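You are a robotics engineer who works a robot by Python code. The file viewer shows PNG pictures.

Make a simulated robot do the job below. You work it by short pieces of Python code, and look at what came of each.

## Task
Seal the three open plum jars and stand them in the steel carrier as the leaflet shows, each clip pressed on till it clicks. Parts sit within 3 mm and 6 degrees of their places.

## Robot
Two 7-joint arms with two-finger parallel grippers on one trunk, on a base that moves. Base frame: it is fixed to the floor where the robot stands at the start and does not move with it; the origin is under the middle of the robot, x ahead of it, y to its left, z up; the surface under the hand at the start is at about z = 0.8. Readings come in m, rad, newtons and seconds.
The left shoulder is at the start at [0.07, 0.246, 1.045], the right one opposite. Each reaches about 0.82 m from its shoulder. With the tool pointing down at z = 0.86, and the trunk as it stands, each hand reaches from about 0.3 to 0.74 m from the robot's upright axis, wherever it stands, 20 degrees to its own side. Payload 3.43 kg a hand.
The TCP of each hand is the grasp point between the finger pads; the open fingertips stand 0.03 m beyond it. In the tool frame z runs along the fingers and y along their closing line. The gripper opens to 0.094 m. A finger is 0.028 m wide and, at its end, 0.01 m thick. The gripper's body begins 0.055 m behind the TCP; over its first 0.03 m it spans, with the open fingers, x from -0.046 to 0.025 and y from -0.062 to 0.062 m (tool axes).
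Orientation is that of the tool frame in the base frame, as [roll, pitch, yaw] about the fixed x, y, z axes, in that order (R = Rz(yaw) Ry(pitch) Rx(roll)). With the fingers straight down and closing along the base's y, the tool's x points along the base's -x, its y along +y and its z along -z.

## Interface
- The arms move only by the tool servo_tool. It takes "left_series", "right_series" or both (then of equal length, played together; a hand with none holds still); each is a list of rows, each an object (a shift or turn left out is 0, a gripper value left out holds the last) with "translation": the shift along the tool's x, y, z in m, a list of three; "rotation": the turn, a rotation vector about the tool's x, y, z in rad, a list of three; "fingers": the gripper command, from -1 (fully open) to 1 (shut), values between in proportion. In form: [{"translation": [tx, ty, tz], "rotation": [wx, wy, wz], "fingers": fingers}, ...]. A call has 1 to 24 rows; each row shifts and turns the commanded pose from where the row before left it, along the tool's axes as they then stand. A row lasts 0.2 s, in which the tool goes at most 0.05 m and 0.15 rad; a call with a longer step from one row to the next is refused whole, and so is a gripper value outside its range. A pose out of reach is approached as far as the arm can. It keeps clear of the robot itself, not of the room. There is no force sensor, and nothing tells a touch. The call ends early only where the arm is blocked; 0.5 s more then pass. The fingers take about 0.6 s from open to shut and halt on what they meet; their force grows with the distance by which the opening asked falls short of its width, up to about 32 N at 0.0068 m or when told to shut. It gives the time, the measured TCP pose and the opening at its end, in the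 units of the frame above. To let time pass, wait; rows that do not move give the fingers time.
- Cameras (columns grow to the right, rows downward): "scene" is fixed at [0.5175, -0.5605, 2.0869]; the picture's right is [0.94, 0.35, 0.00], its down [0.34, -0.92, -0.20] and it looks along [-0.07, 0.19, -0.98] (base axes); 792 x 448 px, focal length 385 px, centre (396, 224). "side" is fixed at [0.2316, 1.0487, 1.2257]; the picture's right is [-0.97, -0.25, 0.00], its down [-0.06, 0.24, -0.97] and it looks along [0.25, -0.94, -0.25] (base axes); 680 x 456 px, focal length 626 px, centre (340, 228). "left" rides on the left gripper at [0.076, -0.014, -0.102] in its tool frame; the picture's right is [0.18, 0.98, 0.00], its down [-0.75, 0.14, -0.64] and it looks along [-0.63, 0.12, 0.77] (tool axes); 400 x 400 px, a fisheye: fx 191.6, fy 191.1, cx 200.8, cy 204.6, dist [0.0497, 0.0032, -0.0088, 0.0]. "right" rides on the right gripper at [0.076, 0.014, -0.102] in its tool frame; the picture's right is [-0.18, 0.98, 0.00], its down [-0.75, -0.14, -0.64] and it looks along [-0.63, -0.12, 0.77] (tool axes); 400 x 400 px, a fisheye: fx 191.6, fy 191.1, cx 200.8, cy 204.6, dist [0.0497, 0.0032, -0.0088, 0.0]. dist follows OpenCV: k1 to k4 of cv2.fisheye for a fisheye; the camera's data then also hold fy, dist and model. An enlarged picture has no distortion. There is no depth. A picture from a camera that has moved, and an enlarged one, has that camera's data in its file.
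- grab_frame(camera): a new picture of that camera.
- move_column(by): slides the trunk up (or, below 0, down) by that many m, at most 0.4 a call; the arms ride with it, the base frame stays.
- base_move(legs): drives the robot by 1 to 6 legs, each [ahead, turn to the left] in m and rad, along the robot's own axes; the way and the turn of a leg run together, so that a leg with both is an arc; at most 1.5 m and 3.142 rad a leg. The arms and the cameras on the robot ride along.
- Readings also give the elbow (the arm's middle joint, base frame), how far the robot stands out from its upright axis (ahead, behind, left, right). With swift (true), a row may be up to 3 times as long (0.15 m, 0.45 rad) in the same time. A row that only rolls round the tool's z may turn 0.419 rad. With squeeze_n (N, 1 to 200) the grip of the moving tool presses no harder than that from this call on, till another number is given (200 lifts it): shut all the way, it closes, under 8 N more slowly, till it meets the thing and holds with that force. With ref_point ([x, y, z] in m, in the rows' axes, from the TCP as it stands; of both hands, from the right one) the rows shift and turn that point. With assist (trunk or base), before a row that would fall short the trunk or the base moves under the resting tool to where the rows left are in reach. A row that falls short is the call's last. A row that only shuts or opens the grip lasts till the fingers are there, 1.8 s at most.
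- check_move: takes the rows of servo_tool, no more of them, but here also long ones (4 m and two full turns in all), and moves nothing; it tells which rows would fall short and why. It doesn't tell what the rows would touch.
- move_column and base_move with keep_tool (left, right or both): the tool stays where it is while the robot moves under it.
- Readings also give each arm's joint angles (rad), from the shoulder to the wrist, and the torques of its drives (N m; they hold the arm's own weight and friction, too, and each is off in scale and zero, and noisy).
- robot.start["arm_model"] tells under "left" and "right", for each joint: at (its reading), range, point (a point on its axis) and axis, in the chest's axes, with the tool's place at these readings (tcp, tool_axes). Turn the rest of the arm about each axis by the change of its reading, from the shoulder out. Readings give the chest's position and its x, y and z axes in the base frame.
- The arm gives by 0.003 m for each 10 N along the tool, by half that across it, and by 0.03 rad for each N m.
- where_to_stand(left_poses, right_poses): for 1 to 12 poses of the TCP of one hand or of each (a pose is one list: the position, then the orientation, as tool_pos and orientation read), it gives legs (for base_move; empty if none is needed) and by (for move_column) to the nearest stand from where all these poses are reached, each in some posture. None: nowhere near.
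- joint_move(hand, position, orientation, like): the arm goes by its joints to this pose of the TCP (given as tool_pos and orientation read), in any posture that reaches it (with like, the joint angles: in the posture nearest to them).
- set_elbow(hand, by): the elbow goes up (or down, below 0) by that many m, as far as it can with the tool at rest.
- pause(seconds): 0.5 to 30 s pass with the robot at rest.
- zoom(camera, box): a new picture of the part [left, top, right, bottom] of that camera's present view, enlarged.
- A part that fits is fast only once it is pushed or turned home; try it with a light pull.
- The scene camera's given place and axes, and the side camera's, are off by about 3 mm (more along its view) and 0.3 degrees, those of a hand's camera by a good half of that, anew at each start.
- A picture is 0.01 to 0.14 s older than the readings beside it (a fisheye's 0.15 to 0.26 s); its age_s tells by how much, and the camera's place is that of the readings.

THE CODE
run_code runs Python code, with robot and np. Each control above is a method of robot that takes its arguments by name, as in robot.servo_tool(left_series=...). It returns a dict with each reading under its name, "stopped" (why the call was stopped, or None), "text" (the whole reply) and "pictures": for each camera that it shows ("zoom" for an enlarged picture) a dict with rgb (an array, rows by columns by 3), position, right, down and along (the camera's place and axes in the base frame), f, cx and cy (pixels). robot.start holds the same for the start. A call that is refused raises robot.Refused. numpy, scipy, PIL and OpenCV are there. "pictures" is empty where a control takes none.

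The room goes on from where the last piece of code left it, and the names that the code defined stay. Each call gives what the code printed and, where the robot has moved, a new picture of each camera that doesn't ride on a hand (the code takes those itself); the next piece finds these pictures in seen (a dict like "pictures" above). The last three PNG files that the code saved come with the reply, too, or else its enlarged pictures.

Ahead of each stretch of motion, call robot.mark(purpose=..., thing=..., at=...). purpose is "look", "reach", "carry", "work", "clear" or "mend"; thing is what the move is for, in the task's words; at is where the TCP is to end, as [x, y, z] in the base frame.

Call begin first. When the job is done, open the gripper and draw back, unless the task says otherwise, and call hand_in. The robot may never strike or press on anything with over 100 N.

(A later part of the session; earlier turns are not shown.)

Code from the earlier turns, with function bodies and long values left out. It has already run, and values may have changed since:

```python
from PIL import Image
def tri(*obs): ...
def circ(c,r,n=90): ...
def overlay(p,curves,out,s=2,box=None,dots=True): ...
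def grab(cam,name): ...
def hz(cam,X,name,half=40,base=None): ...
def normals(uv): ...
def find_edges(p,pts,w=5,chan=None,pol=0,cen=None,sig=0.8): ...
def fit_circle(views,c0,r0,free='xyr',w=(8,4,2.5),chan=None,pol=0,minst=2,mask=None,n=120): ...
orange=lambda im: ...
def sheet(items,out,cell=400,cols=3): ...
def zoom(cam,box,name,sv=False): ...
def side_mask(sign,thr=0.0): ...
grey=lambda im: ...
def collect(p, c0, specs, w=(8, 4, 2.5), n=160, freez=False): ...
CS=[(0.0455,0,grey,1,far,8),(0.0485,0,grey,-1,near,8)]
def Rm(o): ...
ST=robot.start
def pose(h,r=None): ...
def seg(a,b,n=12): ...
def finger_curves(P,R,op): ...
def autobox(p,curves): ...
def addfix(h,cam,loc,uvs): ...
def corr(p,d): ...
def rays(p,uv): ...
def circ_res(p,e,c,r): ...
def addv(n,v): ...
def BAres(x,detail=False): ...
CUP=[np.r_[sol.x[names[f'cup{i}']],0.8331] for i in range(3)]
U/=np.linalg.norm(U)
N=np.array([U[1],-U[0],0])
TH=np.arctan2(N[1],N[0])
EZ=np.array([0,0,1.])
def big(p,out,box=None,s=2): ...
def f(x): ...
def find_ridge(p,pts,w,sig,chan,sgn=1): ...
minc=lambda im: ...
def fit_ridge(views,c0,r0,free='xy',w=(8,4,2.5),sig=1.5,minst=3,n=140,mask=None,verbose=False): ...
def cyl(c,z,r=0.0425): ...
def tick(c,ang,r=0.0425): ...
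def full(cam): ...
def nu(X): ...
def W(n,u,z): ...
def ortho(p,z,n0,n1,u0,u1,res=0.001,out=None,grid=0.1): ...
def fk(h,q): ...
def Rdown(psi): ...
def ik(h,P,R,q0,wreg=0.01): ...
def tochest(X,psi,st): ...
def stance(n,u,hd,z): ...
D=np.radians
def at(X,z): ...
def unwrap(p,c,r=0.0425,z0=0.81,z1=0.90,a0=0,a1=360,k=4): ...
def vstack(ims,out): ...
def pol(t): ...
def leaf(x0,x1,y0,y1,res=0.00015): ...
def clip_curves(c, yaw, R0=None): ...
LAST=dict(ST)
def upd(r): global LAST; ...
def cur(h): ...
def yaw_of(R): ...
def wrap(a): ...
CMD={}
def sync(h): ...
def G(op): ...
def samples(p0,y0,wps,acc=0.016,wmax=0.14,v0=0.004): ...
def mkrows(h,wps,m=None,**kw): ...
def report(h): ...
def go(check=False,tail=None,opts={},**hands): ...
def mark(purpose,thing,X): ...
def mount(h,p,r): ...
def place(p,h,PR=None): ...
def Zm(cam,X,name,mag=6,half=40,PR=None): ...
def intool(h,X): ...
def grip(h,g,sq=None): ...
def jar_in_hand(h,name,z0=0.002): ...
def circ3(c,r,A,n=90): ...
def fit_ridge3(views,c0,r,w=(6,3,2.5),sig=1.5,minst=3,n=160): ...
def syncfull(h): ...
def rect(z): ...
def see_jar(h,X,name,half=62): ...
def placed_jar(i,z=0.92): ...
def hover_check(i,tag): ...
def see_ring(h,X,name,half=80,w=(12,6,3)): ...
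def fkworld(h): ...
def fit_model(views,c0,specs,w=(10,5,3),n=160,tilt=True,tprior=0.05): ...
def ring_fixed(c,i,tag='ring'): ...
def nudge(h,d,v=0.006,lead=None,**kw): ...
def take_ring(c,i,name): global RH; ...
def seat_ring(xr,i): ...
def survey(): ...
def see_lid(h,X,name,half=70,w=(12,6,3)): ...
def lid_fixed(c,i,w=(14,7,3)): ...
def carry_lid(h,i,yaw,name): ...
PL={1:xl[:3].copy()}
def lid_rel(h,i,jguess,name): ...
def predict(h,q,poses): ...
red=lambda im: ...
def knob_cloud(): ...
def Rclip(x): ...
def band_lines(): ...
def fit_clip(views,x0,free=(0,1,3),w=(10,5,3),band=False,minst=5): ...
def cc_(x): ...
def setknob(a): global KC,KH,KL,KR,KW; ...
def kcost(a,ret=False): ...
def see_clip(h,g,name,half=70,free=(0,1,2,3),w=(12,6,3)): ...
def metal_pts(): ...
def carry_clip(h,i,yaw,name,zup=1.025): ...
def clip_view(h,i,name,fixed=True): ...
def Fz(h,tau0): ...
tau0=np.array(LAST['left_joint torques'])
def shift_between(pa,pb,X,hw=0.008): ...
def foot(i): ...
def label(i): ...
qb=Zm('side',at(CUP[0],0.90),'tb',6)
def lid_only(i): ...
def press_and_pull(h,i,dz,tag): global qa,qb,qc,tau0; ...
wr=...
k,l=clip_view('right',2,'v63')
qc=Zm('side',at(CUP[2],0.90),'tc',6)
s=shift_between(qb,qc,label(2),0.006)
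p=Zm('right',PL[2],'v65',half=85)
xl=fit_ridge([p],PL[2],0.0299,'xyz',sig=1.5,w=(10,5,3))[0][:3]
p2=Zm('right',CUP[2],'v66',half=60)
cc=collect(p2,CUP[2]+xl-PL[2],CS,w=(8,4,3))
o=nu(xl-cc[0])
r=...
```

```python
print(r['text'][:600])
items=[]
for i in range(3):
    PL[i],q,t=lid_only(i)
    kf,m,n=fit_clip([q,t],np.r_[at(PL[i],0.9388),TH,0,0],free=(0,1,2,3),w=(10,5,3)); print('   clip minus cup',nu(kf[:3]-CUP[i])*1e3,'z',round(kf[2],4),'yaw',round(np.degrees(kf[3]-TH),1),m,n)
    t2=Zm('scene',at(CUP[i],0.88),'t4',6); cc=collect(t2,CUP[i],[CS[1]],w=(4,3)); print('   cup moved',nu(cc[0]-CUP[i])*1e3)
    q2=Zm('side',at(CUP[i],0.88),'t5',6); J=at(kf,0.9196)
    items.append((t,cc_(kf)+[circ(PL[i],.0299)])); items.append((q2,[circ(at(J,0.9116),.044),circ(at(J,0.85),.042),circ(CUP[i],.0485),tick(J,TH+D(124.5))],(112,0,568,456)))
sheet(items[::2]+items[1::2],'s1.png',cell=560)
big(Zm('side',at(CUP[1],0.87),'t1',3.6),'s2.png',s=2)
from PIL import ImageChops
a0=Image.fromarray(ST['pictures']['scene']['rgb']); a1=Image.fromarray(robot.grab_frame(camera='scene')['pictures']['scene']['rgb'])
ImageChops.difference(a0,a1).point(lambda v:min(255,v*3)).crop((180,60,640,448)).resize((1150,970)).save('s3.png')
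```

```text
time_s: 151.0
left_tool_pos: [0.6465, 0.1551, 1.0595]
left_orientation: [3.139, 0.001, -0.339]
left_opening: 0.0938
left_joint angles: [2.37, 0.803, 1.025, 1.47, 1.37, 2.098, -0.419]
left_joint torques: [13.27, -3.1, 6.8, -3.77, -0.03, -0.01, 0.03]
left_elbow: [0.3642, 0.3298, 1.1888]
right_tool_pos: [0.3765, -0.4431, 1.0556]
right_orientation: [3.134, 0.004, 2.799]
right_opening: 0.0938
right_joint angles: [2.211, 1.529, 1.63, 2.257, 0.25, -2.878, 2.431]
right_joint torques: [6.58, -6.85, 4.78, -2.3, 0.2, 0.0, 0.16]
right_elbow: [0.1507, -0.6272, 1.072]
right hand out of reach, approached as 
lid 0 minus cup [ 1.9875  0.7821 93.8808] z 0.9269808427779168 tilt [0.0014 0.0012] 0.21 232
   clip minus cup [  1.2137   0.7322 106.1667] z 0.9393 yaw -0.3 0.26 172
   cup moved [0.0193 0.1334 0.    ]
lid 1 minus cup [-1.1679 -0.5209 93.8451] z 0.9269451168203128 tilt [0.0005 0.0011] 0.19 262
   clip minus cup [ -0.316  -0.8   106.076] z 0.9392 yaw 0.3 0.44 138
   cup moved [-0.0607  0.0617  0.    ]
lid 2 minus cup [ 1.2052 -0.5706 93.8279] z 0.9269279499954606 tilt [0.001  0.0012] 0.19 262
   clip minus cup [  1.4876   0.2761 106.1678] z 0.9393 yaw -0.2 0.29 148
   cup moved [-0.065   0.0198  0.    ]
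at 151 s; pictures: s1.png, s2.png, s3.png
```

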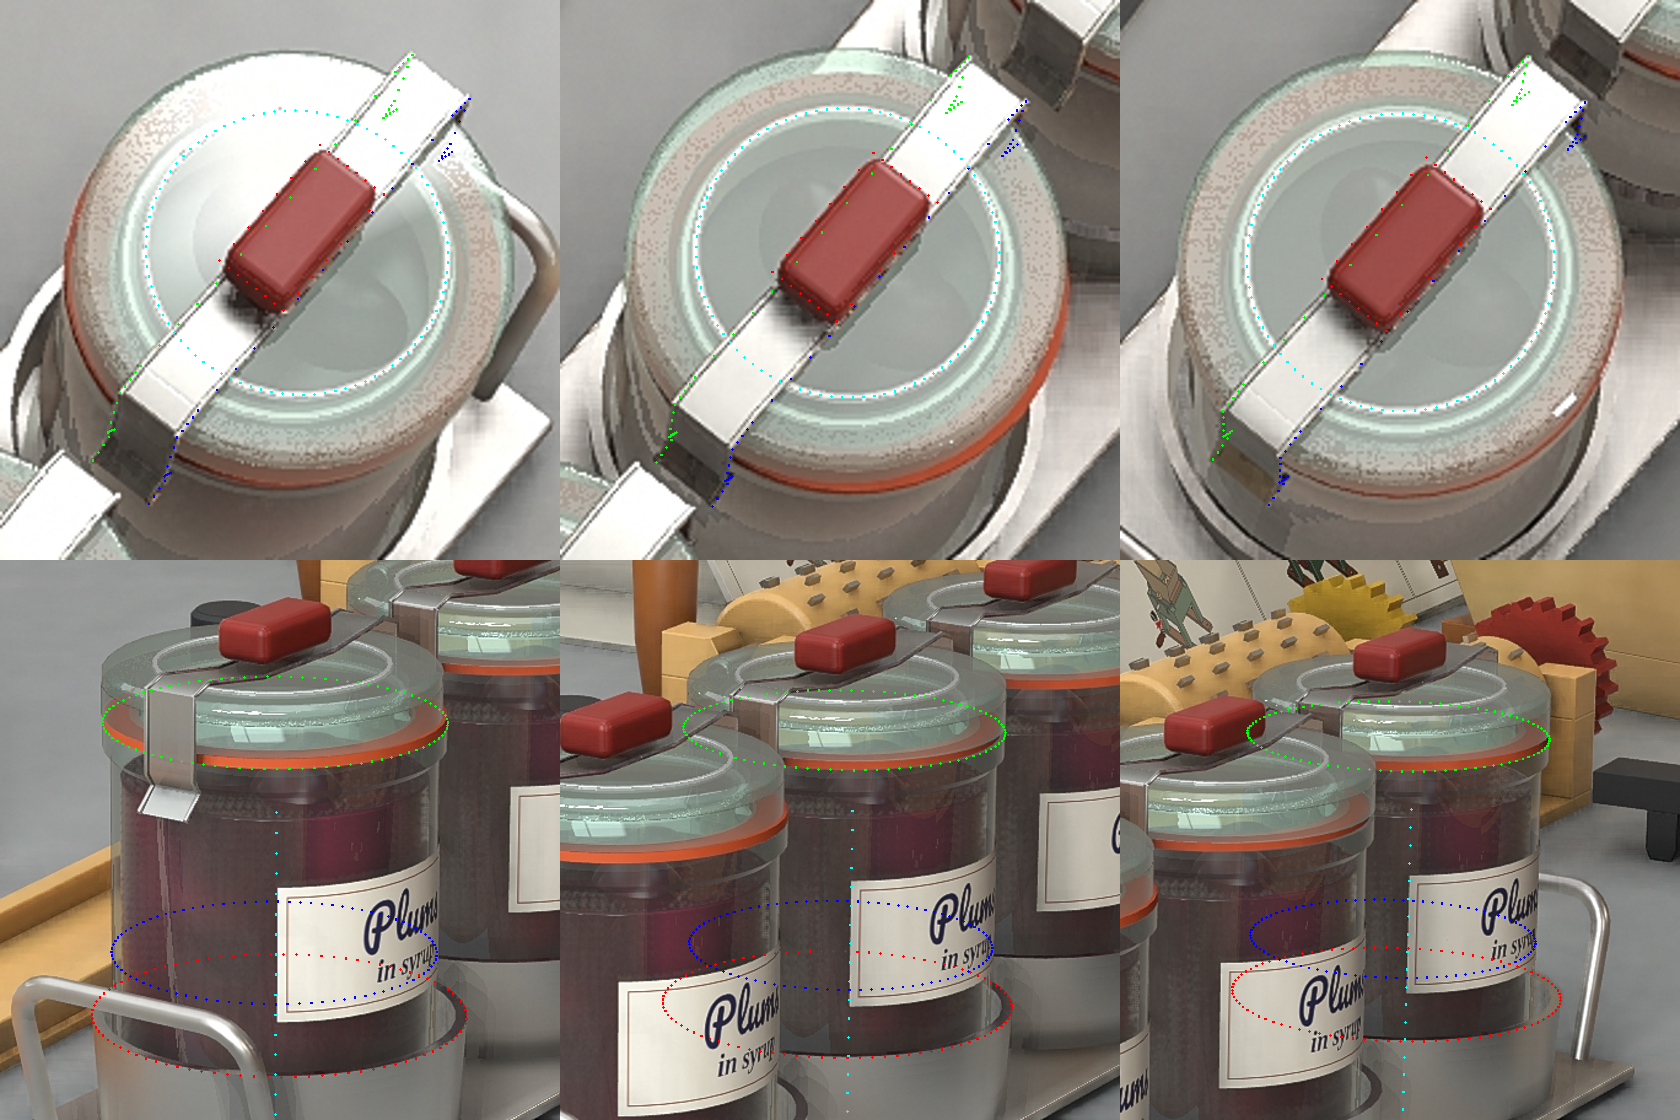

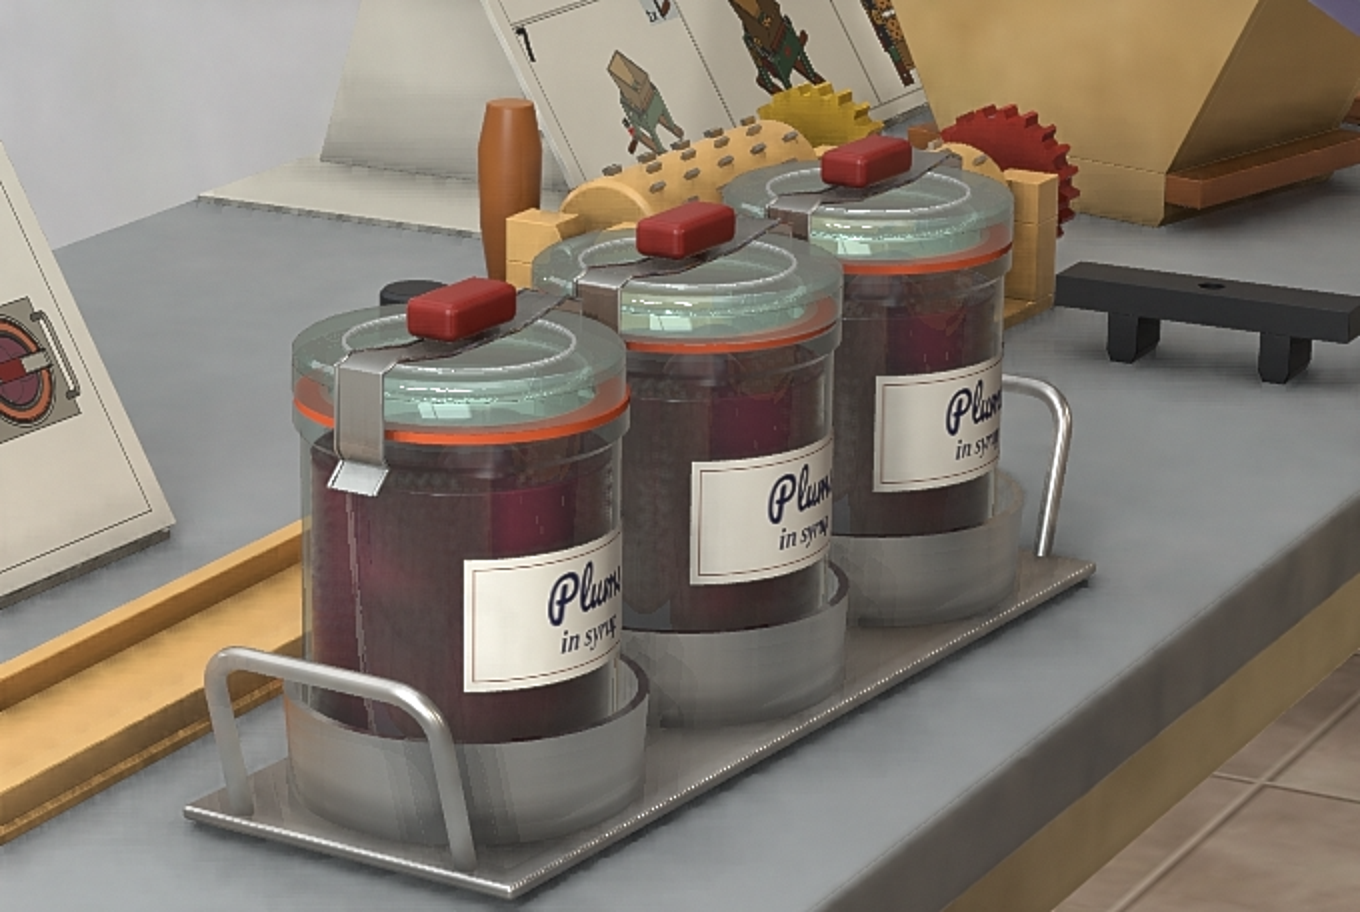

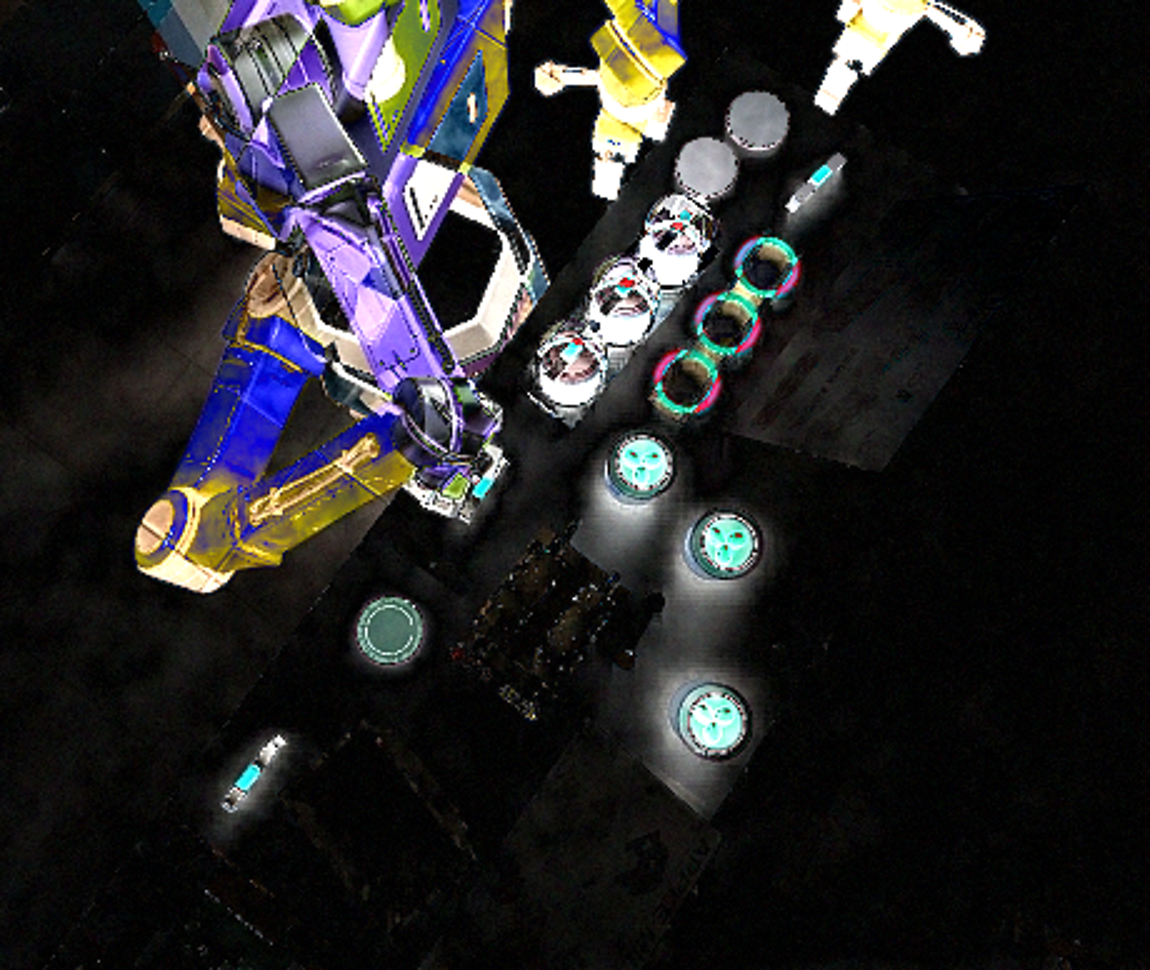

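Request:
hand_in()

```text
Handed in.
```

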